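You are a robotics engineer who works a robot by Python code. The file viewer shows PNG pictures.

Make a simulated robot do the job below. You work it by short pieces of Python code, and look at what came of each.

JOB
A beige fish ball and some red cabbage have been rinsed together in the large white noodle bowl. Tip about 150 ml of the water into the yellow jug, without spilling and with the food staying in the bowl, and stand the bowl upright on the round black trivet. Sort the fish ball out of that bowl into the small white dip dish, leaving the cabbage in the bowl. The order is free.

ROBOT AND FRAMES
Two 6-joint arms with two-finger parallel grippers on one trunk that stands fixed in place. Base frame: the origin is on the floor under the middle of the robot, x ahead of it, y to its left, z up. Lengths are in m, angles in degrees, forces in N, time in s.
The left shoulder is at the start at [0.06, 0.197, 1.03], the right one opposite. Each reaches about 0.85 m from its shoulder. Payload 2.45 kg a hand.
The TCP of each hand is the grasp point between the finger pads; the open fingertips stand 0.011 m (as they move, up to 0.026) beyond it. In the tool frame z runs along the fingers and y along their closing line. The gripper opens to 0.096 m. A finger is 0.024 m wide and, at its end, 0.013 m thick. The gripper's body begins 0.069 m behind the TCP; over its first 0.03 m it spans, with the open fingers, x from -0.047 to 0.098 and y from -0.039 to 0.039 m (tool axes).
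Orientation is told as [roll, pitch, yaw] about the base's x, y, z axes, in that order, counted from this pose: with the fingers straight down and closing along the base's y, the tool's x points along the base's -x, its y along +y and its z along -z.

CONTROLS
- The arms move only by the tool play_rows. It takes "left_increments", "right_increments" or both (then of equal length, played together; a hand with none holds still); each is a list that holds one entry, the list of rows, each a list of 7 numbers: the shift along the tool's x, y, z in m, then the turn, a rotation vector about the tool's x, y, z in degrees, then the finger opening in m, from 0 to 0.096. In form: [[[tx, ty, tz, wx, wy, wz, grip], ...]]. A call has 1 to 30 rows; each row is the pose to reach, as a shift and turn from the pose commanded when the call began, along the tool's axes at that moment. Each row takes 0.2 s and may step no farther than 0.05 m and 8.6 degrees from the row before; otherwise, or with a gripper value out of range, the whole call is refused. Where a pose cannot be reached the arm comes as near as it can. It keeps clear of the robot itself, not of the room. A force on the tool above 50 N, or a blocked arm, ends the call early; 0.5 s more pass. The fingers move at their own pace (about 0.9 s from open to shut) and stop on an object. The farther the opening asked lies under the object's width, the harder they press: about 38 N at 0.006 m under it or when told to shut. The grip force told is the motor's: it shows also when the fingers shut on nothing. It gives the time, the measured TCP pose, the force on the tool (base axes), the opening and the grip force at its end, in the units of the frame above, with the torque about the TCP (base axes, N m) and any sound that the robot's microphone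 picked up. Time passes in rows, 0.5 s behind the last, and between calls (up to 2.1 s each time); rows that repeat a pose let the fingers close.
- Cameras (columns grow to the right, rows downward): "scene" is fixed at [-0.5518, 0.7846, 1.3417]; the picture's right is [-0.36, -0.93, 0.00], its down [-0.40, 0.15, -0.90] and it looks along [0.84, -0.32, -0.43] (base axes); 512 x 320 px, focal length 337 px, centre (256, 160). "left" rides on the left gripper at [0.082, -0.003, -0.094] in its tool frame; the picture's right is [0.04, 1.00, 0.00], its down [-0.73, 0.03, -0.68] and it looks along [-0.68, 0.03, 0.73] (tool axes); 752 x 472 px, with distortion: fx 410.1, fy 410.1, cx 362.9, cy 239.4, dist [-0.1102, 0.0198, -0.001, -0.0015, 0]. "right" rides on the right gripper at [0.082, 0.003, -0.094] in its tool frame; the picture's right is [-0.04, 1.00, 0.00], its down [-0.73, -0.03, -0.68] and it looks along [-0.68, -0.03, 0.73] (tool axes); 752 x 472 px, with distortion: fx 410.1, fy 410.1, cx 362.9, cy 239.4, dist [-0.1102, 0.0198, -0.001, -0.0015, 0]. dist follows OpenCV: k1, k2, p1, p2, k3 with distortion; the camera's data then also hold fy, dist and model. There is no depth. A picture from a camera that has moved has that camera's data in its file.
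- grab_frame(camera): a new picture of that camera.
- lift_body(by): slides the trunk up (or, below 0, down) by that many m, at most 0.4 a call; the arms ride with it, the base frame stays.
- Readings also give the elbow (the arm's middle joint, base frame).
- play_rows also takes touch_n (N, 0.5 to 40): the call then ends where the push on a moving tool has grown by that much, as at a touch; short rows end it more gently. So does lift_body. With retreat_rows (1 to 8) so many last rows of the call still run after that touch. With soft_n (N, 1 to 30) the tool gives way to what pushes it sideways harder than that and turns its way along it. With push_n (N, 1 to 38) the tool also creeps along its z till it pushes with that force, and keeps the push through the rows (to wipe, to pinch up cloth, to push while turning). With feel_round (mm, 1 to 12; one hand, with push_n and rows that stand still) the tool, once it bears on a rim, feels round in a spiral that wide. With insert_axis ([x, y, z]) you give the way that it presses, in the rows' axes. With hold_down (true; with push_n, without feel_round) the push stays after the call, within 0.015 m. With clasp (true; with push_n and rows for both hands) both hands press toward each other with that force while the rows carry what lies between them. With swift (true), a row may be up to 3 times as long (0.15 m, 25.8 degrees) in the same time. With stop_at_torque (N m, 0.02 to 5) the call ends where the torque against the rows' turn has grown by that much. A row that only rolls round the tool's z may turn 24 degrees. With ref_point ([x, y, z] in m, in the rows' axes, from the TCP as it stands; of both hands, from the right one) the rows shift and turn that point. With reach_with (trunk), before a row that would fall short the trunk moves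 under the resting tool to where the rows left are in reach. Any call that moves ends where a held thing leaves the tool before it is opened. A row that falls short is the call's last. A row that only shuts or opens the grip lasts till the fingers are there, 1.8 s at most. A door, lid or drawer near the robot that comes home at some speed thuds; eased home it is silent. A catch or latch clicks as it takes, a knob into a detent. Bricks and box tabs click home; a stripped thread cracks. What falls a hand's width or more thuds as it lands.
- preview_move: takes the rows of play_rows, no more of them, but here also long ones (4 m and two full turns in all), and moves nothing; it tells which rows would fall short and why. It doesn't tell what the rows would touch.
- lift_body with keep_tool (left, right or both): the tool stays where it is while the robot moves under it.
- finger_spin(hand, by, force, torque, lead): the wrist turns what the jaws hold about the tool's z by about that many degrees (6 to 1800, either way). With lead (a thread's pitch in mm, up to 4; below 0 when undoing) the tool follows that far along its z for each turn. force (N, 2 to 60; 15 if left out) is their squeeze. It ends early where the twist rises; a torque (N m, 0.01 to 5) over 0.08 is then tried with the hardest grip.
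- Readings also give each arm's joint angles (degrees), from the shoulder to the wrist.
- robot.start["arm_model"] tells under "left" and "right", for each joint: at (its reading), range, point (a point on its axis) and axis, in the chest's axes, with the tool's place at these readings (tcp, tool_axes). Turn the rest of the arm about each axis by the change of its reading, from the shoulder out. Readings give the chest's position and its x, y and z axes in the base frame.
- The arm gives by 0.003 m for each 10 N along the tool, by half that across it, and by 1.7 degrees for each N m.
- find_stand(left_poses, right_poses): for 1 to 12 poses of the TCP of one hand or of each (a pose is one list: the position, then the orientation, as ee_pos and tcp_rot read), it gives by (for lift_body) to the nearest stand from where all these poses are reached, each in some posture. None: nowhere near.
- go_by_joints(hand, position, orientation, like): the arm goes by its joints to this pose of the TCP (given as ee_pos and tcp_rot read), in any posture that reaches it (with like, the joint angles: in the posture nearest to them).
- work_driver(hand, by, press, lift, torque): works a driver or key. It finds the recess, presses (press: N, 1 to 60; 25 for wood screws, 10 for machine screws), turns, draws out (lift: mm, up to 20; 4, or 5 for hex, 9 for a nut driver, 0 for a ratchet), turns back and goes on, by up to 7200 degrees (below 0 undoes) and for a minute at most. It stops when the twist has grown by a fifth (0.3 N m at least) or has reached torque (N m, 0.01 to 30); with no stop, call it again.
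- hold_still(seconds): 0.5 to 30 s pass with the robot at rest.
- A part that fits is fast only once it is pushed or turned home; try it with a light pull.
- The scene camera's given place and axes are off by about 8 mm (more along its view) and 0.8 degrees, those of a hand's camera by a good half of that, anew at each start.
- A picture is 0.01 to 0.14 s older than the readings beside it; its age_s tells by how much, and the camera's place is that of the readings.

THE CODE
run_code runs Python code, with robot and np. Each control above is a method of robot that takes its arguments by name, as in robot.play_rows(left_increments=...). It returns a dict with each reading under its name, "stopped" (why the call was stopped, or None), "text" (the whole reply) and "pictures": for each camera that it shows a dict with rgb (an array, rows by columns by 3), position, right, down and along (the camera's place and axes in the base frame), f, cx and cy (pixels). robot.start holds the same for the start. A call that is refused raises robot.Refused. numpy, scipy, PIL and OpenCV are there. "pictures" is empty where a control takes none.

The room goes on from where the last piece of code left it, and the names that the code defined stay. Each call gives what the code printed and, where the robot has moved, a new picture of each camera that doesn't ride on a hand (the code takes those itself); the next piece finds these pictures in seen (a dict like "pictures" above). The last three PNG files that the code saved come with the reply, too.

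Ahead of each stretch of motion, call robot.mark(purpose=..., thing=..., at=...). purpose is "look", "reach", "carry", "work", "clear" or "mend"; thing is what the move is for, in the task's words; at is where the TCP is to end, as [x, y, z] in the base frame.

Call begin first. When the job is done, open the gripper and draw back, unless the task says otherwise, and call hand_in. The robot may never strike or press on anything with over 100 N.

Request:
begin()

```text
The code runs in /workdir/runs/start0.
clock: 0.0
left_ee_pos: [0.2659, 0.3482, 1.2714]
left_tcp_rot: [0.1, 0.0, 0.1]
left_ft_force: [-0.2, -0.6, -0.5]
left_moment: [0.0, 0.03, 0.02]
left_opening: 0.0959
left_finger_force: 0.1
left_joint angles: [-4.7, -12.3, 0.0, 77.1, -22.2, 115.1, -4.8]
left_elbow: [0.024, 0.3178, 1.3403]
right_ee_pos: [0.299, 0.0563, 1.2525]
right_tcp_rot: [0.1, 0.1, 0.0]
right_ft_force: [-0.3, -0.8, 0.1]
right_moment: [-0.01, 0.0, -0.02]
right_opening: 0.0961
right_finger_force: 0.0
right_joint angles: [-58.6, 24.8, 0.0, 63.9, -10.9, 108.3, 56.7]
right_elbow: [0.1494, -0.157, 1.3511]
trunk travel left (down, up): [-0.505, 0.085]
chest position: [0.0, -0.0001, 1.0282]
chest axes: [[1.0, 0.0004, -0.0003], [-0.0004, 1.0, 0.0], [0.0003, 0.0, 1.0]]
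at 0 s; pictures: scene
```

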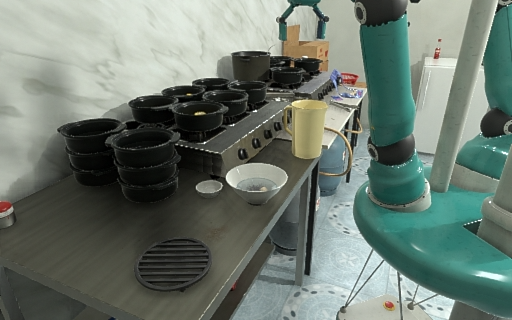

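```python
from PIL import Image
import cv2, json
print(robot.start.keys())
print(robot.start['arm_model'])
P={}
for c in ['scene','left','right']:
    r=robot.grab_frame(camera=c); p=r['pictures'][c]; P[c]=p
    print(c,{k:v for k,v in p.items() if k!='rgb'})
    im=Image.fromarray(p['rgb'])
    if c=='scene': im=im.resize((1536,960),Image.LANCZOS)
    im.save(c+'.png')
print(r['text'])
```

```text
dict_keys(['stopped', 'text', 'clock', 'left_ee_pos', 'left_tcp_rot', 'left_ft_force', 'left_moment', 'left_opening', 'left_finger_force', 'left_joint angles', 'left_elbow', 'right_ee_pos', 'right_tcp_rot', 'right_ft_force', 'right_moment', 'right_opening', 'right_finger_force', 'right_joint angles', 'right_elbow', 'trunk travel left (down, up)', 'chest position', 'chest axes', 'pictures', 'arm_model'])
{'left': {'at': [-4.74, -12.26, 0.0, 77.13, -22.18, 115.14, -4.76], 'range': [[-129.0, 129.0], [-84.0, 118.0], [0.0, 0.0], [2.0, 147.0], [-164.0, 164.0], [-115.0, 115.0], [-172.0, 172.0]], 'point': [[0.0598, 0.1429, -0.147], [0.0597, 0.1972, 0.0015], [0.0384, 0.2325, 0.0931], [0.0233, 0.3147, 0.3149], [0.0906, 0.3338, 0.3834], [0.2656, 0.3484, 0.4658], [0.2656, 0.3484, 0.3958]], 'axis': [[-0.0003, 0.3429, 0.9394], [0.0827, 0.9362, -0.3417], [0.0, 0.0, 0.0], [0.0827, 0.9362, -0.3417], [-0.9021, -0.0754, -0.4249], [-0.0833, 0.9965, 0.0], [-0.0001, 0.0, 1.0]], 'slides': [False, False, False, False, False, False, False], 'tcp': [0.2656, 0.3484, 0.2442], 'tool_axes': [[-1.0, -0.0004, -0.0001], [-0.0004, 1.0, 0.0], [0.0001, 0.0, -1.0]]}, 'right': {'at': [-58.56, 24.75, 0.0, 63.92, -10.86, 108.31, 56.66], 'range': [[-129.0, 129.0], [-84.0, 118.0], [0.0, 0.0], [2.0, 147.0], [-164.0, 164.0], [-115.0, 115.0], [-172.0, 172.0]], 'point': [[0.0598, -0.143, -0.1471], [0.0597, -0.1972, 0.0015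], [0.0816, -0.1948, 0.0995], [0.1496, -0.1582, 0.3236], [0.1967, -0.0986, 0.3854], [0.2978, 0.0552, 0.4464], [0.2978, 0.0552, 0.3764]], 'axis': [[0.0003, 0.3429, -0.9394], [-0.8532, 0.49, 0.1786], [0.0, 0.0, 0.0], [-0.8532, 0.49, 0.1786], [0.5214, 0.7933, 0.3144], [-0.8357, 0.5493, -0.0001], [0.0002, 0.0001, -1.0]], 'slides': [False, False, False, False, False, False, False], 'tcp': [0.2979, 0.0552, 0.2248], 'tool_axes': [[-1.0, -0.0004, -0.0002], [-0.0004, 1.0, 0.0001], [0.0002, 0.0001, -1.0]]}}
scene {'position': array([-0.5518,  0.7846,  1.3417]), 'right': array([-0.3558, -0.9346,  0.    ]), 'down': array([-0.401 ,  0.1526, -0.9033]), 'along': array([ 0.8442, -0.3214, -0.429 ]), 'f': 337.3, 'cx': 256.0, 'cy': 160.0, 'age_s': 0.039}
left {'position': array([0.1838, 0.345 , 1.3642]), 'right': array([-3.930e-02,  9.993e-01,  2.000e-04]), 'down': array([0.7333, 0.0287, 0.6793]), 'along': array([ 0.6787,  0.0268, -0.7339]), 'f': 410.1, 'cx': 362.9, 'cy': 239.4, 'fy': 410.1, 'dist': array([-0.1102,  0.0198, -0.001 , -0.0015,  0.    ]), 'model': 'radial', 'age_s': 0.036}
right {'position': array([0.2155, 0.0576, 1.3443]), 'right': array([ 3.830e-02,  9.992e-01, -2.000e-04]), 'down': array([ 0.7341, -0.0281,  0.6784]), 'along': array([ 0.6779, -0.0261, -0.7347]), 'f': 410.1, 'cx': 362.9, 'cy': 239.4, 'fy': 410.1, 'dist': array([-0.1102,  0.0198, -0.001 , -0.0015,  0.    ]), 'model': 'radial', 'age_s': 0.031}
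taken
at 0 s; pictures: scene.png, left.png, right.png
```

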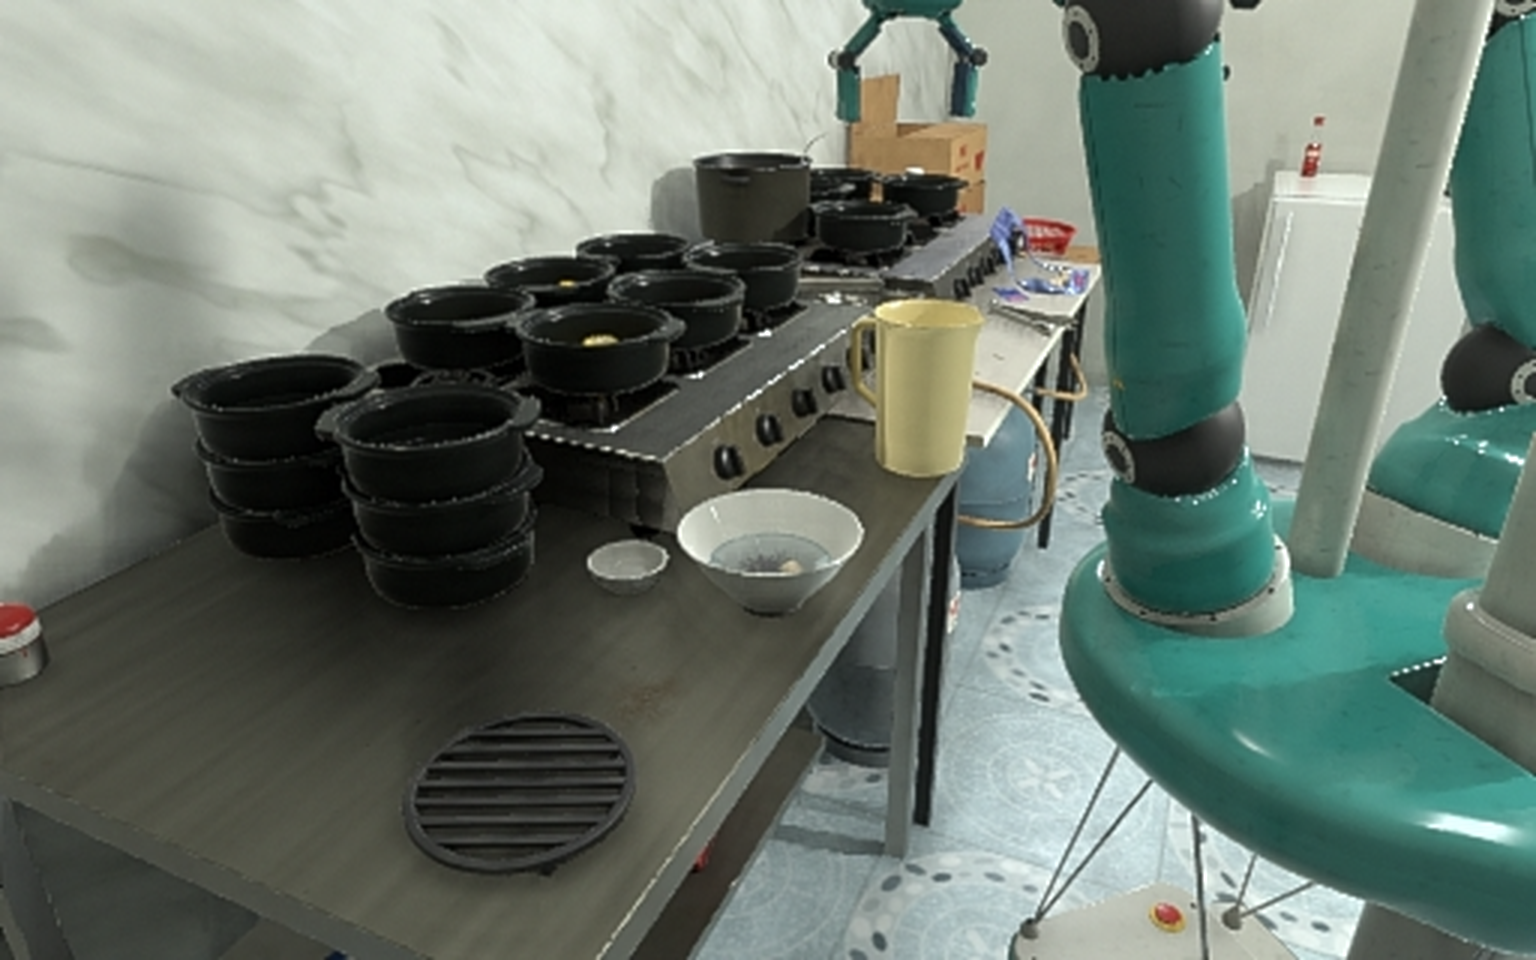

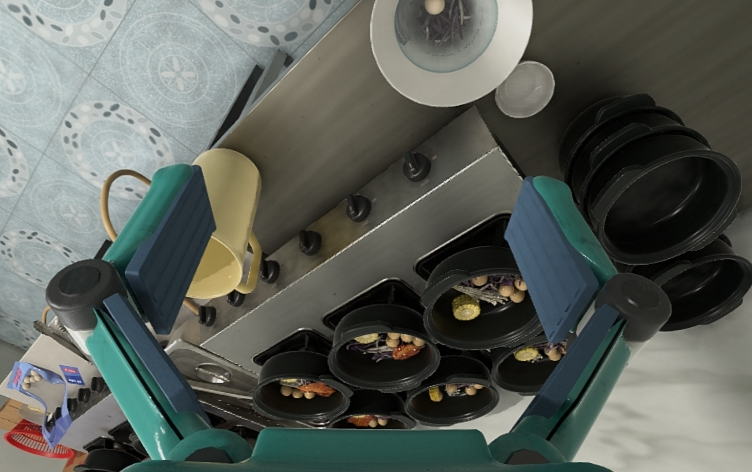

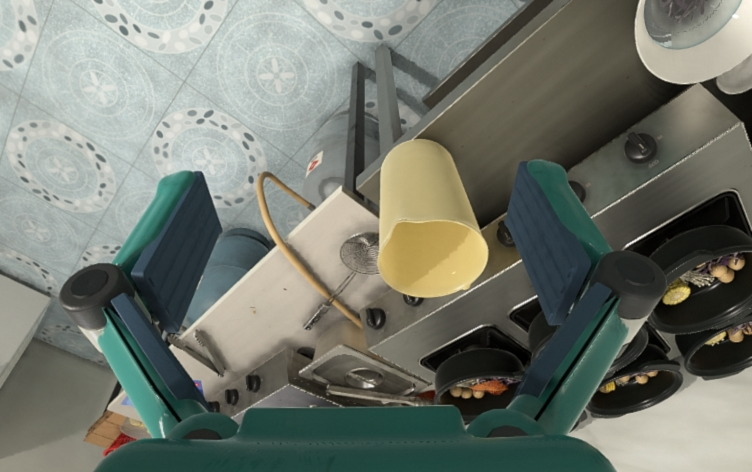

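```python
from scipy.spatial.transform import Rotation as Rot
from scipy.optimize import least_squares
def K(p): return np.array([[p['f'],0,p['cx']],[0,p.get('fy',p['f']),p['cy']],[0,0,1.]])
def Rc(p): return np.array([p['right'],p['down'],p['along']])
def proj(p,X):
    X=np.atleast_2d(np.array(X,float)); c=(X-p['position'])@Rc(p).T
    d=np.array(p.get('dist',np.zeros(5)),float)
    return cv2.projectPoints(c,np.zeros(3),np.zeros(3),K(p),d)[0].reshape(-1,2)
def ray(p,uv):
    uv=np.atleast_2d(np.array(uv,float)); d=np.array(p.get('dist',np.zeros(5)),float)
    n=cv2.undistortPointsIter(uv.reshape(-1,1,2),K(p),d,None,None,(3,50,1e-9)).reshape(-1,2)
    v=np.c_[n,np.ones(len(n))]@Rc(p); return v/np.linalg.norm(v,axis=1)[:,None]
def onz(p,uv,z):
    v=ray(p,uv); return p['position']+v*((z-p['position'][2])/v[:,2])[:,None]
def tri(obs):
    A=np.zeros((3,3));b=np.zeros(3)
    for p,uv in obs:
        v=ray(p,uv)[0];M=np.eye(3)-np.outer(v,v);A+=M;b+=M@p['position']
    X=np.linalg.solve(A,b); return X,[proj(p,X)[0]-uv for p,uv in obs]
def crop(p,x0,y0,x1,y1,s,name,pts=None,grid=20,gam=1):
    im=cv2.resize(p['rgb'][y0:y1,x0:x1],None,fx=s,fy=s,interpolation=cv2.INTER_CUBIC).copy()
    if gam!=1: im=(255*(im/255.)**gam).astype(np.uint8)
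    if grid:
        for x in range((x0//grid+1)*grid,x1,grid):
            X=int((x-x0+.5)*s); cv2.line(im,(X,0),(X,8),(255,0,0),1); cv2.putText(im,str(x),(X-12,20),0,.4,(255,0,0),1)
        for y in range((y0//grid+1)*grid,y1,grid):
            Y=int((y-y0+.5)*s); cv2.line(im,(0,Y),(8,Y),(255,0,0),1); cv2.putText(im,str(y),(10,Y+4),0,.4,(255,0,0),1)
    if pts is not None:
        for u,v in pts:
            if abs(u)<1e4 and abs(v)<1e4: cv2.circle(im,(int((u-x0+.5)*s),int((v-y0+.5)*s)),1,(255,0,255),-1)
    Image.fromarray(im).save(name)
P0=P.copy()
crop(P['scene'],185,90,345,215,8,'a.png')
crop(P['left'],350,0,570,130,6,'b.png')
crop(P['right'],350,120,520,310,6,'c.png')
```

```text
at 0 s; pictures: a.png, b.png, c.png
```

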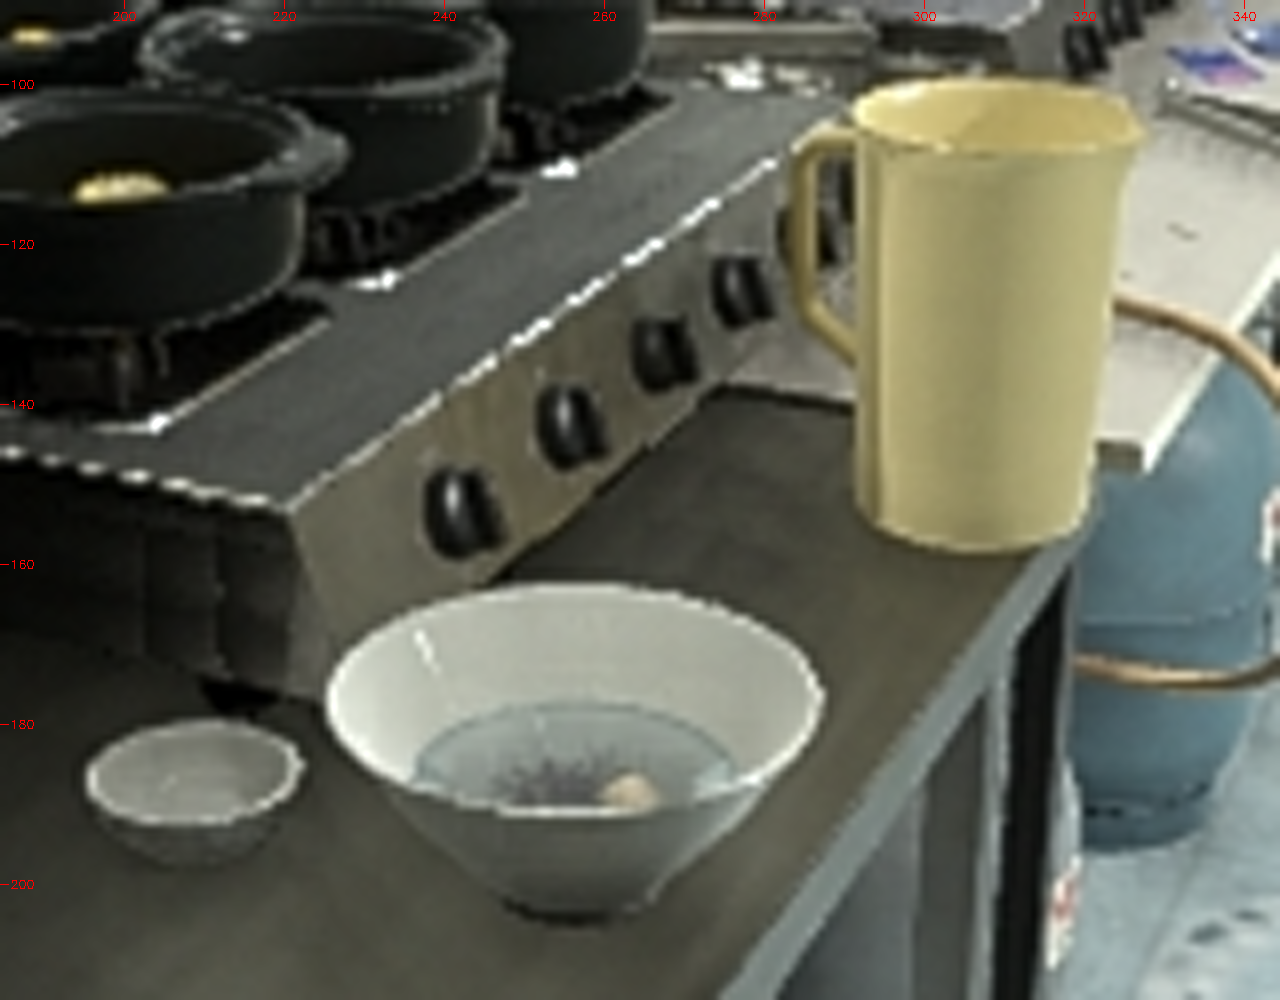

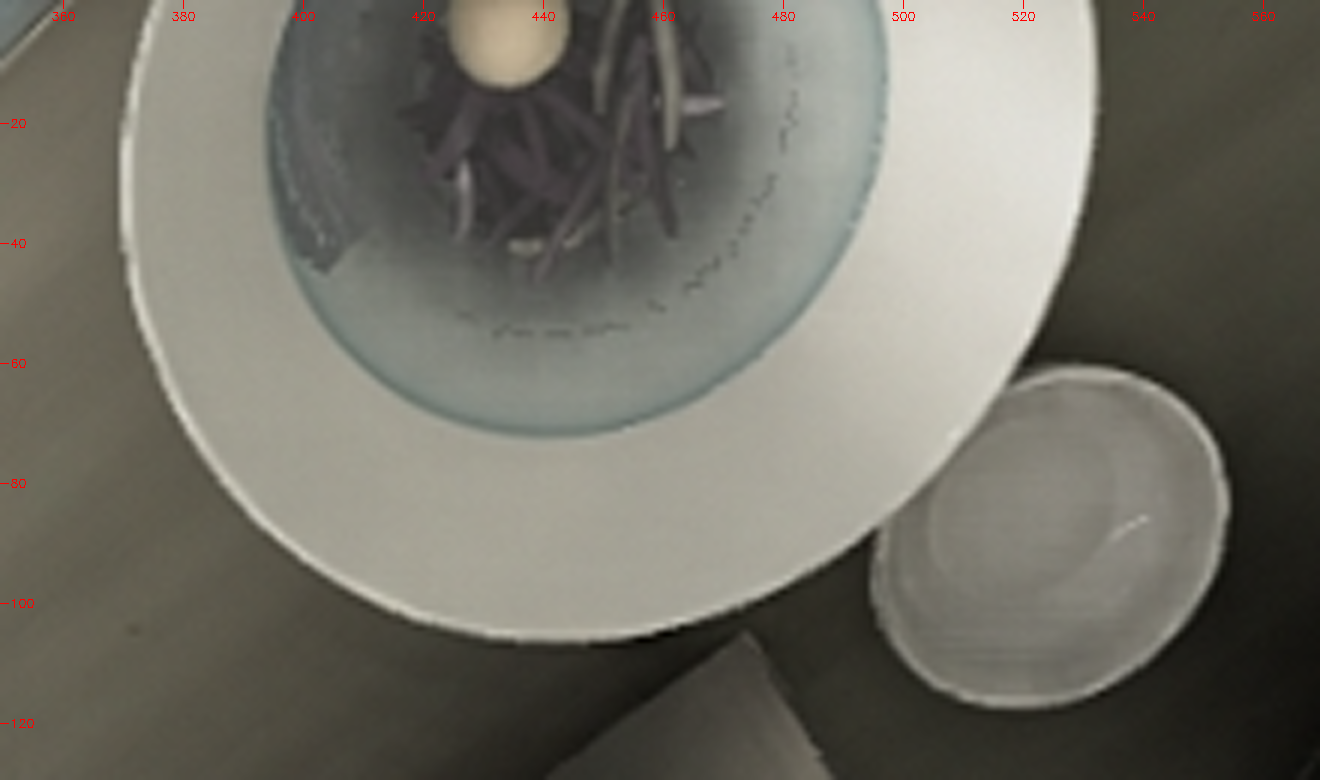

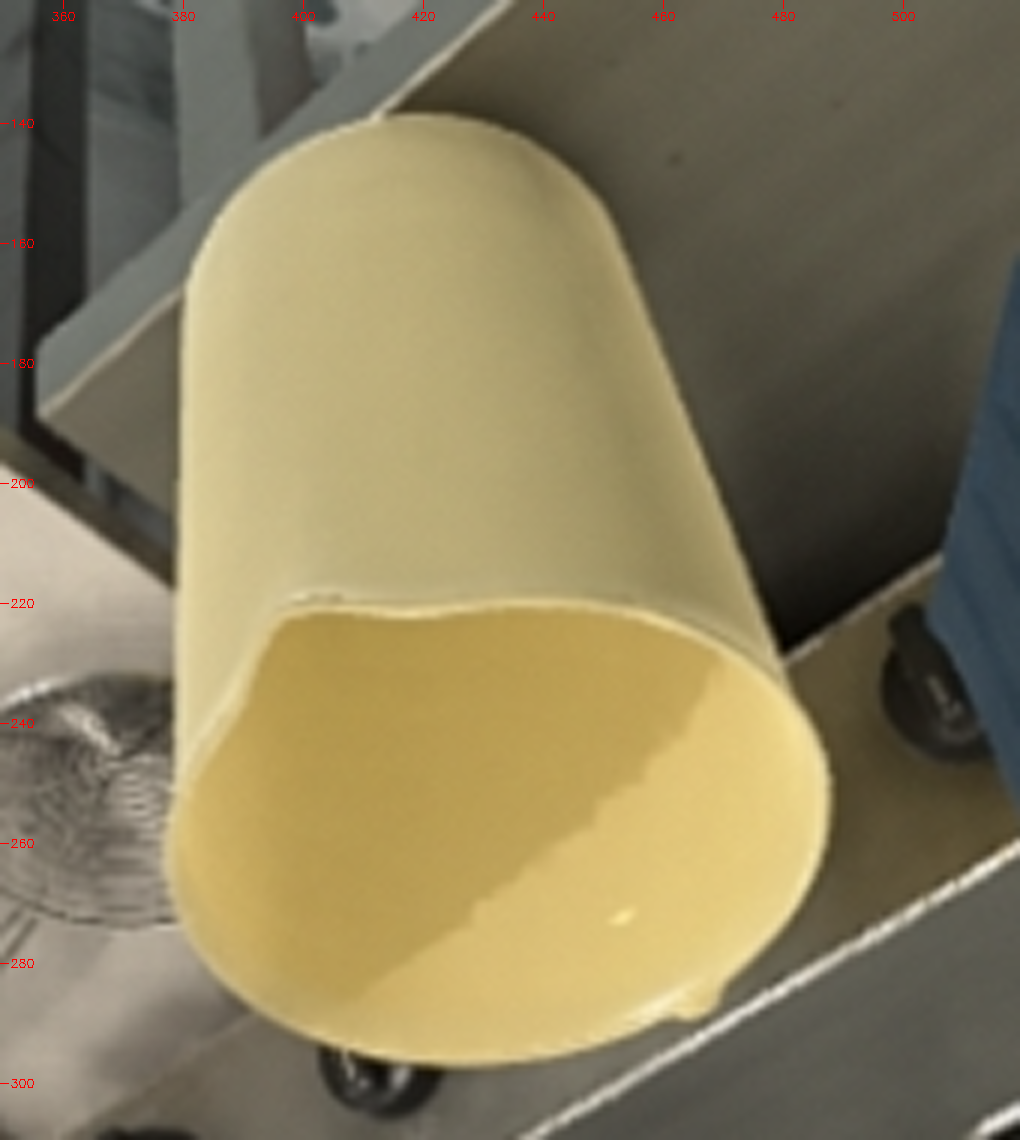

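```python
crop(P['scene'],125,225,225,305,10,'a.png',gam=.7)
crop(P['left'],170,135,290,310,6,'b.png')
crop(P['right'],622,0,752,130,8,'c.png')
```

```text
at 0 s; pictures: a.png, b.png, c.png
```

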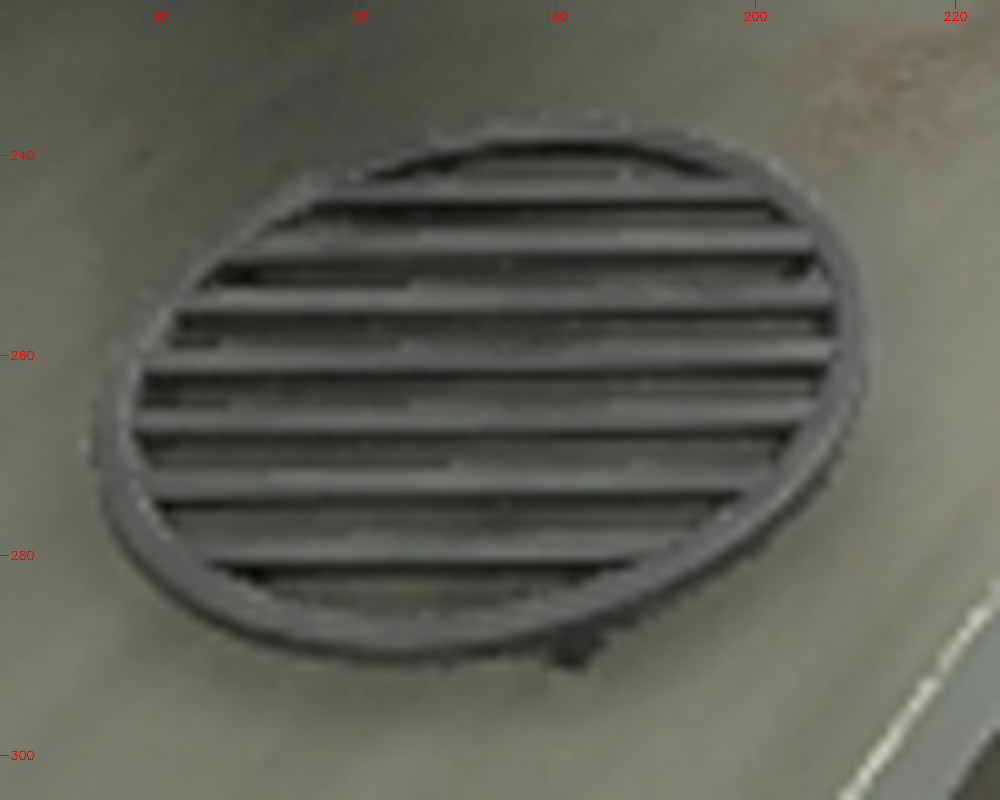

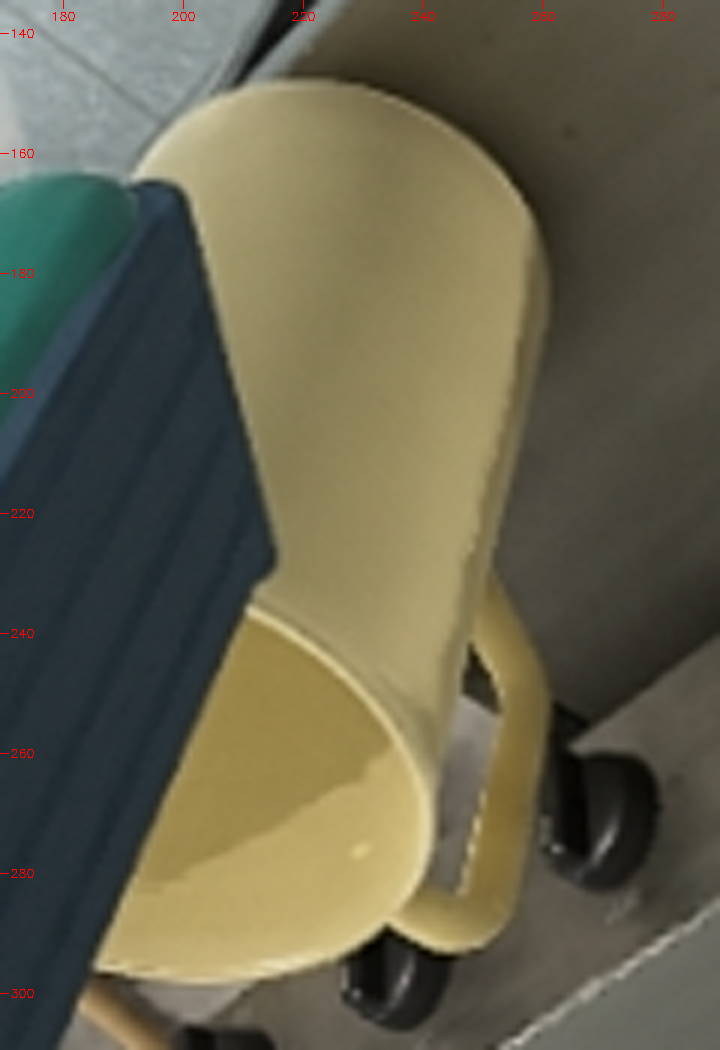

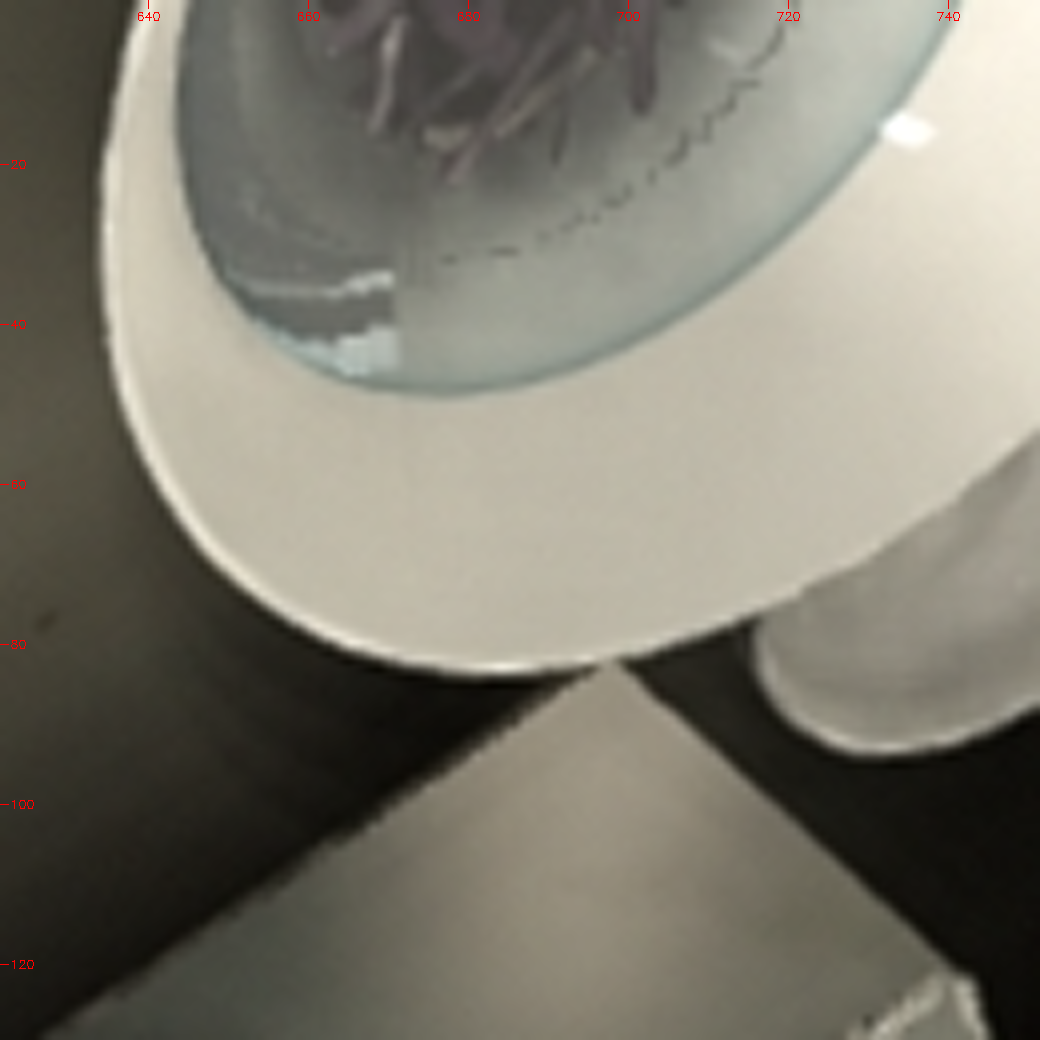

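```python
def cp(pts,x0,y0,s): return np.array(pts,float)/s-.5+[x0,y0]
def circ(c,r,n=720):
    a=np.linspace(0,2*np.pi,n,endpoint=False); return np.c_[c[0]+r*np.cos(a),c[1]+r*np.sin(a),np.full(n,c[2])]
def fitcirc(obs,x0,fixz=None):
    def f(x):
        z=x[2] if fixz is None else fixz
        o=[]
        for p,uv,w in obs:
            Q=onz(p,uv,z); 
            rad=Q[:,:2]-x[:2]; n=np.linalg.norm(rad,axis=1)
            Q2=np.c_[x[:2]+rad/n[:,None]*x[3],np.full(len(Q),z)]
            t=np.c_[-rad[:,1],rad[:,0],np.zeros(len(Q))]/n[:,None]
            a=proj(p,Q2); b=proj(p,Q2+t*1e-4)-a; b/=np.linalg.norm(b,axis=1)[:,None]
            d=uv-a; o.append(w*(d[:,0]*b[:,1]-d[:,1]*b[:,0]))
        return np.concatenate(o)
    s=least_squares(f,x0); return np.round(s.x,4),round(float(np.sqrt(np.mean(s.fun**2))),2)
S,L,R_=P0['scene'],P0['left'],P0['right']
bs=cp([(326,700),(360,648),(450,598),(570,582),(700,597),(790,645),(825,697),(790,760),(690,805),(570,818),(450,801),(360,758)],185,90,8)
bl=cp([(147,0),(119,180),(150,360),(250,520),(400,618),(550,645),(700,620),(850,543),(980,425),(1060,280),(1099,100),(1090,0)],350,0,6)
br=cp([(133,0),(101,200),(115,400),(190,545),(320,640),(480,676),(700,632),(900,535),(1030,437)],622,0,8)
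print('bowl',fitcirc([(S,bs,1),(L,bl,1),(R_,br,1)],[.3,.45,.85,.1]),fitcirc([(L,bl,1),(R_,br,1)],[.3,.45,.85,.1]),fitcirc([(S,bs,1),(L,bl,1)],[.3,.45,.85,.1]))
ws=cp([(413,775),(450,732),(510,708),(575,700),(650,712),(710,742),(737,775)],185,90,8)
wl=cp([(287,0),(265,130),(300,290),(400,400),(545,439),(700,400),(820,290),(888,120),(880,0)],350,0,6)
wr=cp([(185,0),(176,120),(215,275),(320,370),(440,396),(600,360),(760,260),(880,130),(965,0)],622,0,8)
print('water',fitcirc([(S,ws,1),(L,wl,1),(R_,wr,1)],[.3,.45,.85,.1]),fitcirc([(L,wl,1),(R_,wr,1)],[.3,.45,.85,.1]))
ds=cp([(85,780),(120,742),(205,719),(275,732),(304,765),(270,805),(185,828),(110,812)],185,90,8)
dl=cp([(1010,383),(1080,364),(1180,400),(1229,500),(1200,610),(1110,690),(1020,710),(920,680),(870,580)],350,0,6)
dr=cp([(752,640),(780,715),(880,757),(970,740),(1035,710)],622,0,8)
print('dish',fitcirc([(S,ds,1),(L,dl,1),(R_,dr,1)],[.3,.55,.8,.04]),fitcirc([(L,dl,1),(R_,dr,1)],[.3,.55,.8,.04]))
js=cp([(850,110),(890,87),(990,77),(1090,91),(1060,152),(980,153),(890,140)],185,90,8)
jl=cp([(250,603),(330,650),(400,725),(434,820),(400,910),(320,962),(200,984),(100,970)],170,135,6)
jr=cp([(560,597),(680,620),(790,700),(831,800),(800,910),(730,975),(600,1046),(470,1067),(330,1045),(220,975),(167,860)],350,120,6)
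print('jug',fitcirc([(S,js,1),(L,jl,1),(R_,jr,1)],[.55,.1,.95,.06]),fitcirc([(L,jl,1),(R_,jr,1)],[.55,.1,.95,.06]))
jbs=cp([(858,510),(900,540),(975,552),(1050,540),(1085,515)],185,90,8)
jbl=cp([(140,165),(210,100),(310,79),(420,105),(500,170),(540,235)],170,135,6)
jbr=cp([(195,265),(250,180),(340,128),(430,113),(530,138),(600,200)],350,120,6)
print('jugbase',fitcirc([(S,jbs,1),(L,jbl,1),(R_,jbr,1)],[.55,.1,.75,.06]),fitcirc([(L,jbl,1),(R_,jbr,1)],[.55,.1,.75,.06]))
print('spot',tri([(L,cp([(572,131)],170,135,6)[0]),(R_,cp([(674,159)],350,120,6)[0])]))
print('spot',tri([(L,cp([(134,630)],350,0,6)[0]),(R_,cp([(46,622)],622,0,8)[0])]))
print('ball',tri([(L,cp([(510,25)],350,0,6)[0]),(S,cp([(629,797)],185,90,8)[0])]))
print('stove corner',tri([(L,np.array([498,146.5])),(R_,cp([(965,978)],622,0,8)[0]),(S,cp([(287,510)],185,90,8)[0])]))
```

```text
bowl (array([0.315 , 0.4556, 0.8553, 0.096 ]), 1.8) (array([0.3136, 0.4519, 0.8642, 0.0946]), 0.38) (array([0.3183, 0.4556, 0.8461, 0.098 ]), 0.66)
water (array([0.3111, 0.443 , 0.8475, 0.0609]), 4.5) (array([0.3126, 0.4516, 0.8278, 0.0641]), 0.36)
dish (array([0.4051, 0.5901, 0.7976, 0.0431]), 1.79) (array([0.4   , 0.5812, 0.8133, 0.0423]), 0.3)
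jug (array([0.5861, 0.1304, 0.9887, 0.0687]), 2.14) (array([0.5824, 0.1299, 0.992 , 0.0687]), 0.7)
jugbase (array([0.5894, 0.1284, 0.7742, 0.0583]), 2.15) (array([0.5803, 0.1303, 0.7927, 0.0586]), 0.23)
spot (array([0.54112132, 0.19874884, 0.78449331]), [array([-0.03666698, -0.13073587]), array([0.01102281, 0.08842061])])
spot (array([0.39764615, 0.36438908, 0.88255387]), [array([-0.17625555, -3.00478942]), array([-0.07671333,  3.09164532])])
ball (array([0.29753403, 0.43825436, 0.80532661]), [array([-0.5882499 , -0.49462715]), array([-0.27286612, -0.10252998])])
stove corner (array([0.44465199, 0.53554139, 0.88885076]), [array([ 1.23594928, -2.76295199]), array([-4.94661971, -1.67898491]), array([-1.19369427, -1.87503782])])
at 0 s; pictures: none, as the robot has not moved
```

```python
np.set_printoptions(precision=4,suppress=True,linewidth=150)
ts=cp([(92,430),(150,300),(300,185),(450,133),(580,120),(720,140),(830,215),(868,330),(820,450),(700,550),(550,620),(390,648),(230,612),(125,530)],125,225,10)
for z in (.785,.795,.805): print(z,fitcirc([(S,ts,1)],[0,.75,z,.09],fixz=z))
R0=np.diag([-1.,1,-1])
def rpy2R(r): return Rot.from_euler('xyz',r,degrees=True).as_matrix()@R0
def R2rpy(R): return Rot.from_matrix(R@R0.T).as_euler('xyz',degrees=True)
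def Rz(a): return Rot.from_euler('z',a,degrees=True).as_matrix()
def Rax(ax,a): ax=np.array(ax,float); return Rot.from_rotvec(ax/np.linalg.norm(ax)*np.radians(a)).as_matrix()
def u(a): return np.array([np.cos(np.radians(a)),np.sin(np.radians(a)),0])
Z=np.array([0,0,1.])
def graspR(phi,lean):  # grip on side phi of the bowl, fingers along the wall
    z=-np.sin(np.radians(lean))*u(phi)-np.cos(np.radians(lean))*Z
    y=np.cos(np.radians(lean))*u(phi)-np.sin(np.radians(lean))*Z
    return np.c_[np.cross(y,z),y,z]
cmd={'p':np.array(robot.start['left_ee_pos']),'R':rpy2R([0,0,0]),'g':.096}
def torows(poses,base=None):
    b=base or cmd
    return [[*map(float,b['R'].T@(p-b['p'])),*map(float,np.degrees(Rot.from_matrix(b['R'].T@R).as_rotvec())),float(g)] for p,R,g in poses]
AM=robot.start['arm_model']['left']
def fk(q,chest=np.array([0,0,1.0282])):
    T=np.eye(4);pts=[]
    for i in range(7):
        pt=np.array(AM['point'][i]); pts.append(T[:3,:3]@pt+T[:3,3]+chest)
        if i==2: continue
        M=np.eye(4);M[:3,:3]=Rax(AM['axis'][i],q[i]-AM['at'][i]);M[:3,3]=pt-M[:3,:3]@pt;T=T@M
    return T[:3,:3]@np.array(AM['tcp'])+T[:3,3]+chest,T[:3,:3]@np.array(AM['tool_axes']).T,np.array(pts)
def ik(p,R,q0):
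    idx=[0,1,3,4,5,6]
    def f(x):
        q=np.zeros(7);q[idx]=x;a,b,_=fk(q); return np.r_[(a-p)*10,Rot.from_matrix(b@R.T).as_rotvec()]
    s=least_squares(f,np.array(q0,float)[idx]);q=np.zeros(7);q[idx]=s.x;return q,np.abs(s.fun).max()
def interp(a,b,n):
    rv=Rot.from_matrix(b[1]@a[1].T).as_rotvec()
    return [(a[0]+(b[0]-a[0])*t,Rot.from_rotvec(rv*t).as_matrix()@a[1],a[2]+(b[2]-a[2])*t) for t in np.linspace(0,1,n+1)[1:]]
B=np.array([.315,.455,.855]);J=np.array([.586,.13,.987]);Tv=np.array([.04,.76,.87])
way=[(np.array([.297,.438,.93]),rpy2R([0,0,45]),.04),(np.array([.297,.438,.81]),rpy2R([0,0,45]),.04),(np.array([.403,.587,.82]),rpy2R([0,0,45]),.04),
(B+.12*u(135)+.04*Z,graspR(135,38),.04),(B+.08*u(135)-.02*Z,graspR(135,38),.04),(B+.08*u(135)+.2*Z,graspR(135,38),.04),(J+.2*u(135)+.06*Z,graspR(135,38),.04),(J+.17*u(135)+.12*Z,graspR(135,-5),.04),(B+.08*u(165)+.15*Z,graspR(165,38),.04),(Tv+.08*u(210)-.02*Z,graspR(210,38),.04)]
q=AM['at'];prev=(cmd['p'],cmd['R'],.096)
for w in way:
    for s in interp(prev,w,6): q,e=ik(s[0],s[1],q)
    prev=w;print(w[0],R2rpy(w[1]).round(0),q.round(0),round(e,4))
print(robot.preview_move(left_increments=[torows(way)])['text'])
```

```text
0.785 (array([-0.0734,  0.7373,  0.785 ,  0.1747]), 17.85)
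0.795 (array([-0.082 ,  0.7382, -0.3015,  0.1715]), 17.85)
0.805 (array([0.0743, 0.7481, 0.839 , 0.0854]), 0.35)
[0.297 0.438 0.93 ] [ 0.  0. 45.] [ 38.   2.   0. 123. -23.  44.  22.] 0.0
[0.297 0.438 0.81 ] [ 0.  0. 45.] [ 44.  19.   0. 128. -39.  23.  36.] 0.0
[0.403 0.587 0.82 ] [ 0.  0. 45.] [ 47.  37.   0.  81. -18.  49.   9.] 0.0
[0.2301 0.5399 0.895 ] [-38.   0.  45.] [ 79.  19.   0. 102.  30.  66. -53.] 0.0
[0.2584 0.5116 0.835 ] [-38.   0.  45.] [ 75.  25.   0. 108.  34.  54. -57.] 0.0
[0.2584 0.5116 1.055 ] [-38.   0.  45.] [ 72.   2.   0.  96.  27.  83. -36.] 0.0
[0.4446 0.2714 1.047 ] [-38.   0.  45.] [ 18.  -0.   0. 117.  23.  43.   8.] 0.0
[0.4658 0.2502 1.107 ] [ 5.  0. 45.] [ -9.  18.   0.  82. -23.  88.  57.] 0.0
[0.2377 0.4757 1.005 ] [-38.   0.  75.] [ 79. -10.   0. 125.  42.  57. -32.] 0.0
[-0.0293  0.72    0.85  ] [-38.   0. 120.] [116.  33.   0.  87.  60.  57. -36.] 0.0
every row is in reach
at 0 s; pictures: scene
```

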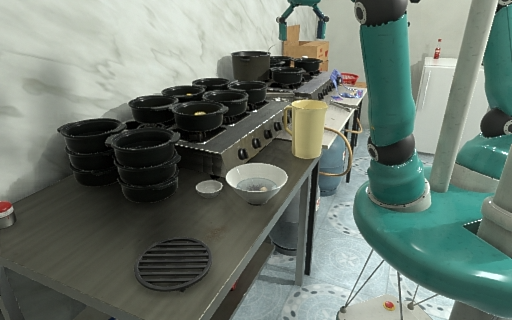

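```python
from scipy.interpolate import PchipInterpolator, CubicSpline
LOG=[]
def show(r):
    print({k:r[k] for k in ['stopped','clock','left_ee_pos','left_tcp_rot','left_ft_force','left_moment','left_opening','left_finger_force','left_joint angles','chest position'] if k in r})
def play(poses,**kw):
    r=robot.play_rows(left_increments=[torows(poses)],**kw); LOG.append(r)
    if r['stopped'] is None: cmd.update(p=poses[-1][0].copy(),R=poses[-1][1].copy(),g=poses[-1][2])
    else: cmd.update(p=np.array(r['left_ee_pos']),R=rpy2R(r['left_tcp_rot']),g=poses[-1][2])
    return r
def cur(): return (cmd['p'].copy(),cmd['R'].copy(),cmd['g'])
def ease(n): t=np.linspace(0,1,n+1)[1:]; return (1-np.cos(np.pi*t))/2
def line(b,n,a=None):
    a=a or cur(); rv=Rot.from_matrix(b[1]@a[1].T).as_rotvec()
    return [(a[0]+(b[0]-a[0])*t,Rot.from_rotvec(rv*t).as_matrix()@a[1],a[2]+(b[2]-a[2])*t) for t in ease(n)]
def spline(ws,n,a=None):
    ws=[a or cur()]+ws; Ra=ws[0][1]
    X=np.array([np.r_[p,Rot.from_matrix(R@Ra.T).as_rotvec(),g] for p,R,g in ws])
    d=np.linalg.norm(np.diff(X[:,:3],axis=0),axis=1)+.1*np.linalg.norm(np.diff(X[:,3:6],axis=0),axis=1)+1e-4
    s=np.r_[0,np.cumsum(d)]/d.sum(); f=PchipInterpolator(s,X)
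    return [(x[:3],Rot.from_rotvec(x[3:6]).as_matrix()@Ra,float(np.clip(x[6],0,.096))) for x in f(ease(n))]
def snap(c): return robot.grab_frame(camera=c)['pictures'][c]
def snapavg(c,n=4):
    ps=[snap(c) for _ in range(n)]; p=dict(ps[0]); p['rgb']=np.mean([q['rgb'] for q in ps],axis=0).round().astype(np.uint8); return p
robot.mark(purpose='reach',thing='beige fish ball',at=[.297,.438,.81])
r=play(line((np.array([.295,.436,.925]),rpy2R([0,0,45]),.05),14)); print(r['text']); print(r['pictures'].keys())
L1=snap('left');S1=snap('scene');R1=snap('right')
crop(L1,0,0,752,472,2,'a.png',grid=50);crop(L1,250,0,520,170,5,'b.png');crop(S1,185,60,345,215,6,'c.png')
```

```text
clock: 4.0
left_ee_pos: [0.2962, 0.4368, 0.9265]
left_tcp_rot: [-0.3, -0.1, 44.9]
left_ft_force: [1.0, -0.5, 0.4]
left_moment: [-0.01, 0.04, 0.01]
left_opening: 0.0511
left_finger_force: 0.1
left_joint angles: [38.1, 2.0, 0.0, 124.1, -22.7, 43.5, 21.9]
left_elbow: [0.0966, 0.3416, 1.3319]
right_ee_pos: [0.2994, 0.0563, 1.2524]
right_tcp_rot: [0.1, 0.1, 0.0]
right_ft_force: [-0.3, 0.2, 0.6]
right_moment: [0.03, 0.01, 0.01]
right_opening: 0.0961
right_finger_force: 0.0
right_joint angles: [-58.5, 24.8, 0.0, 63.9, -10.9, 108.3, 56.6]
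right_elbow: [0.1494, -0.157, 1.3511]
left joints allow a turn about the tool's z of: [190.0, -150.0]
trunk travel left (down, up): [-0.505, 0.085]
chest position: [0.0, -0.0001, 1.0282]
chest axes: [[1.0, 0.0003, -0.0003], [-0.0003, 1.0, 0.0], [0.0003, 0.0, 1.0]]
dict_keys([])
at 4 s; pictures: scene, a.png, b.png, c.png
```

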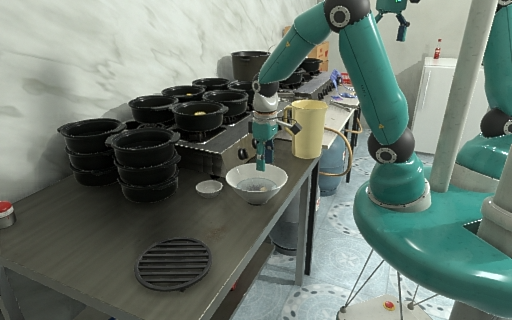

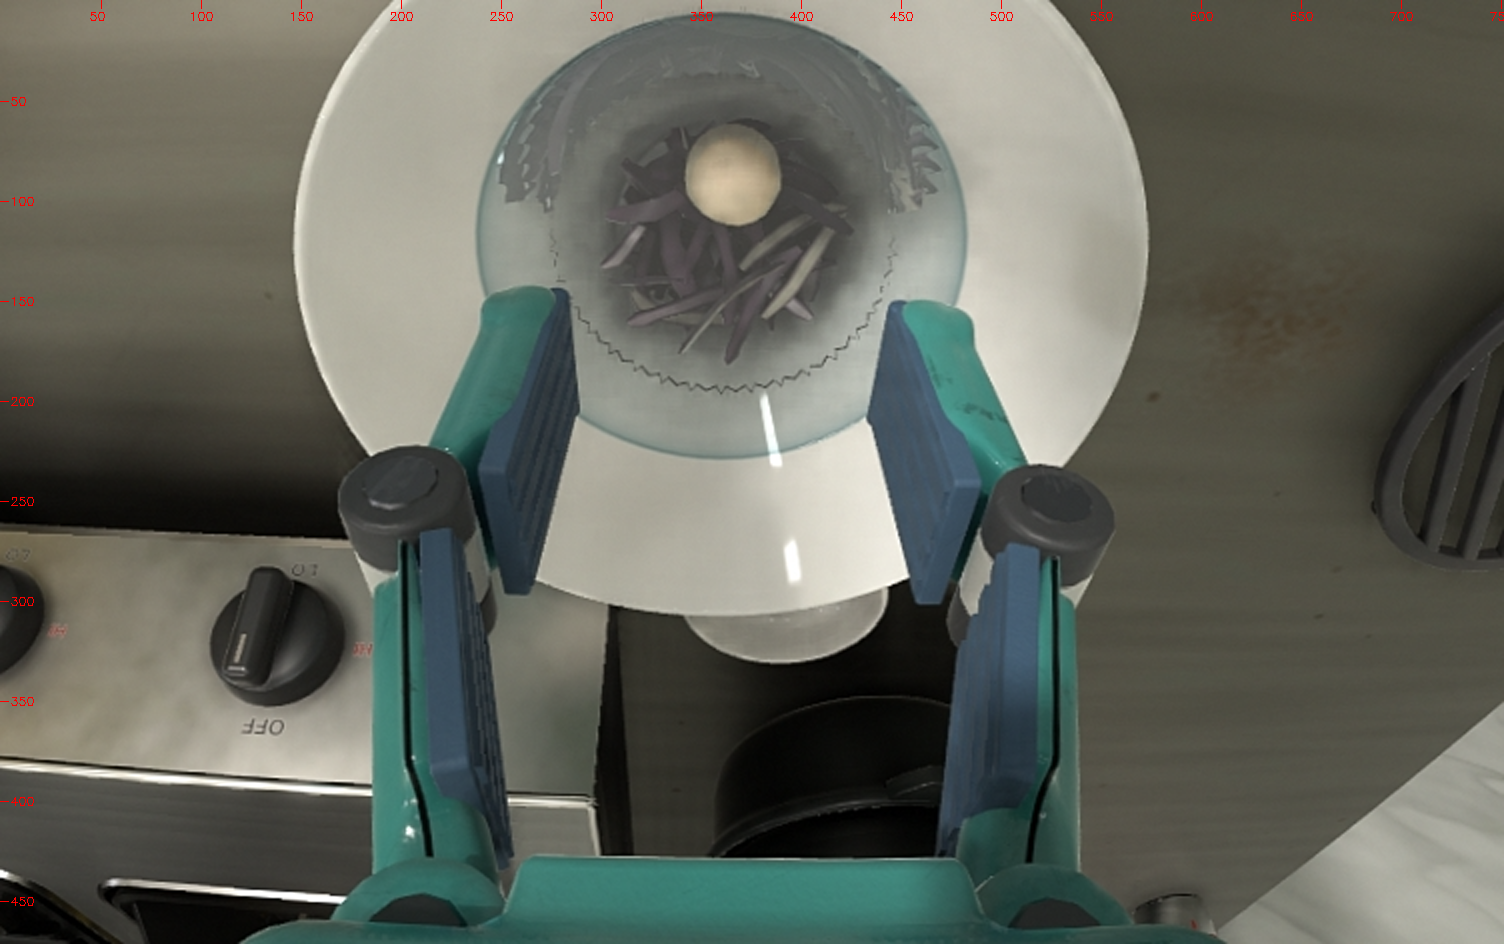

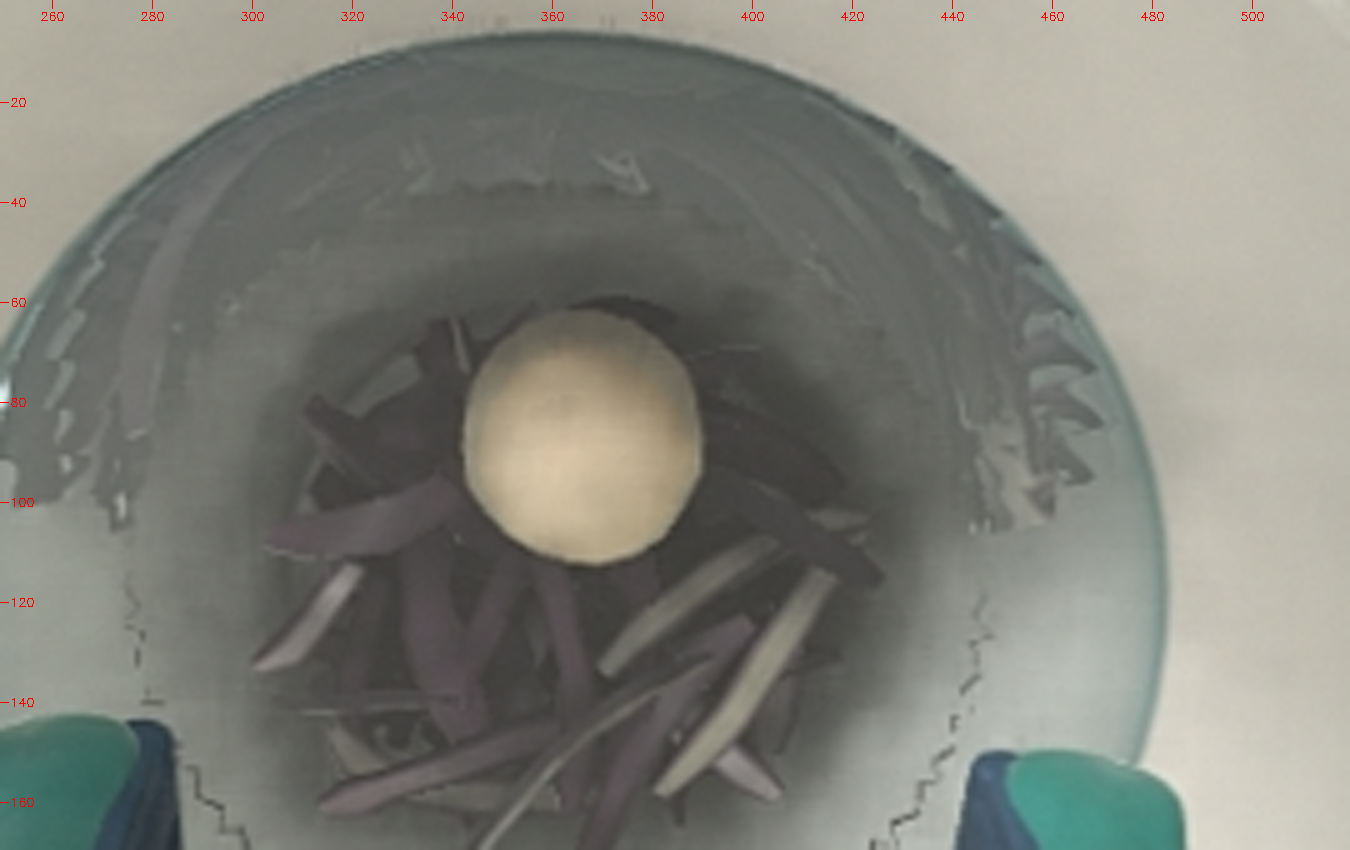

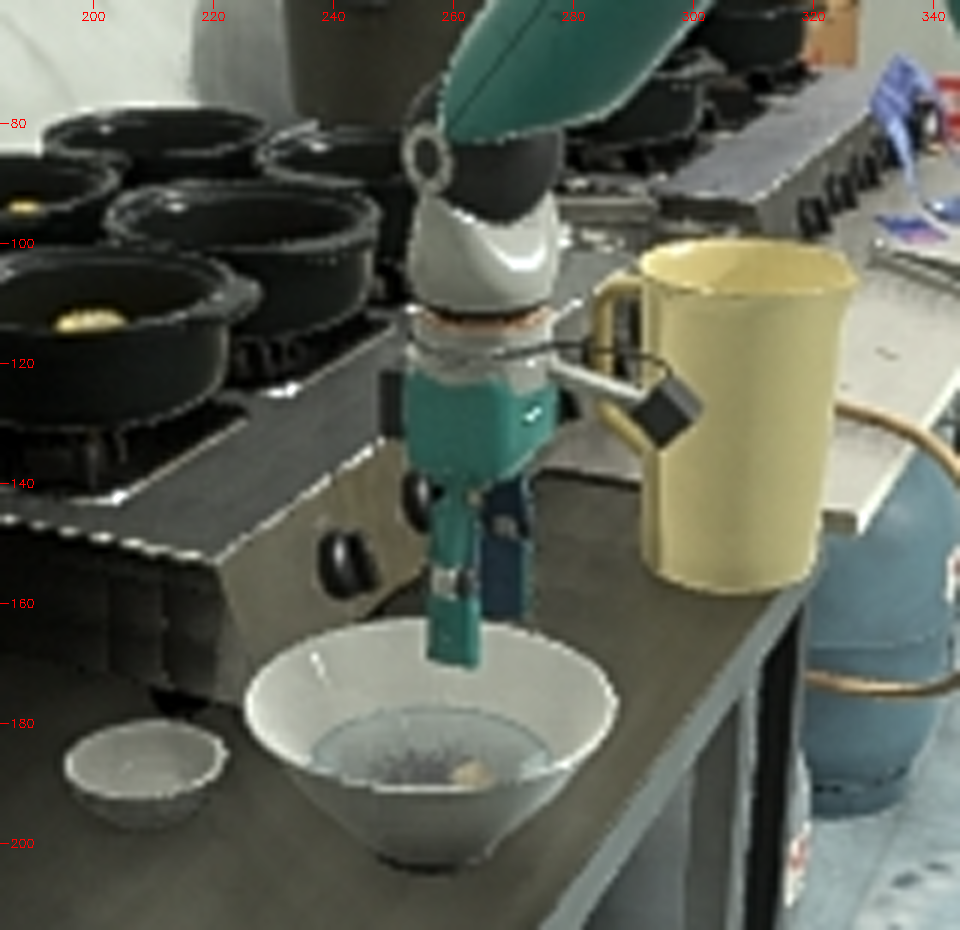

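```python
r1=r
def tool2base(r,side,pts): return np.array(r[side+'_ee_pos'])+np.array(pts)@rpy2R(r[side+'_tcp_rot']).T
def pads(g,zt): return [[x,s*g/2,z] for x in (-.012,.012) for s in (-1,1) for z in (zt,zt-.04)]
crop(L,90,150,650,360,3,'a.png',pts=proj(L,tool2base(robot.start,'left',pads(.096,.011))),gam=.7)
crop(R_,90,150,650,360,3,'b.png',pts=proj(R_,tool2base(robot.start,'right',pads(.096,.011))),gam=.7)
crop(L1,220,130,520,320,5,'c.png',pts=proj(L1,tool2base(r1,'left',pads(.051,.023))),gam=.7)
print(proj(L,tool2base(robot.start,'left',pads(.096,.011))));print(proj(L1,tool2base(r1,'left',pads(.051,.023))))
print(L1['position'],tool2base(r1,'left',[[.082,-.003,-.094]]))
```

```text
[[221.5649 231.2217]
 [185.767  328.2499]
 [498.8392 239.234 ]
 [531.8311 336.0152]
 [206.6107 172.3598]
 [159.0396 268.3059]
 [518.5225 182.5549]
 [563.818  278.9344]]
[[292.326  214.5055]
 [275.5078 301.2009]
 [431.9889 218.4846]
 [448.6995 305.005 ]
 [286.7985 157.2236]
 [265.1907 241.1082]
 [442.8248 162.3322]
 [465.7787 246.4162]]
[0.2397 0.3759 1.0187] [[0.2398 0.377  1.0204]]
at 4 s; pictures: a.png, b.png, c.png
```

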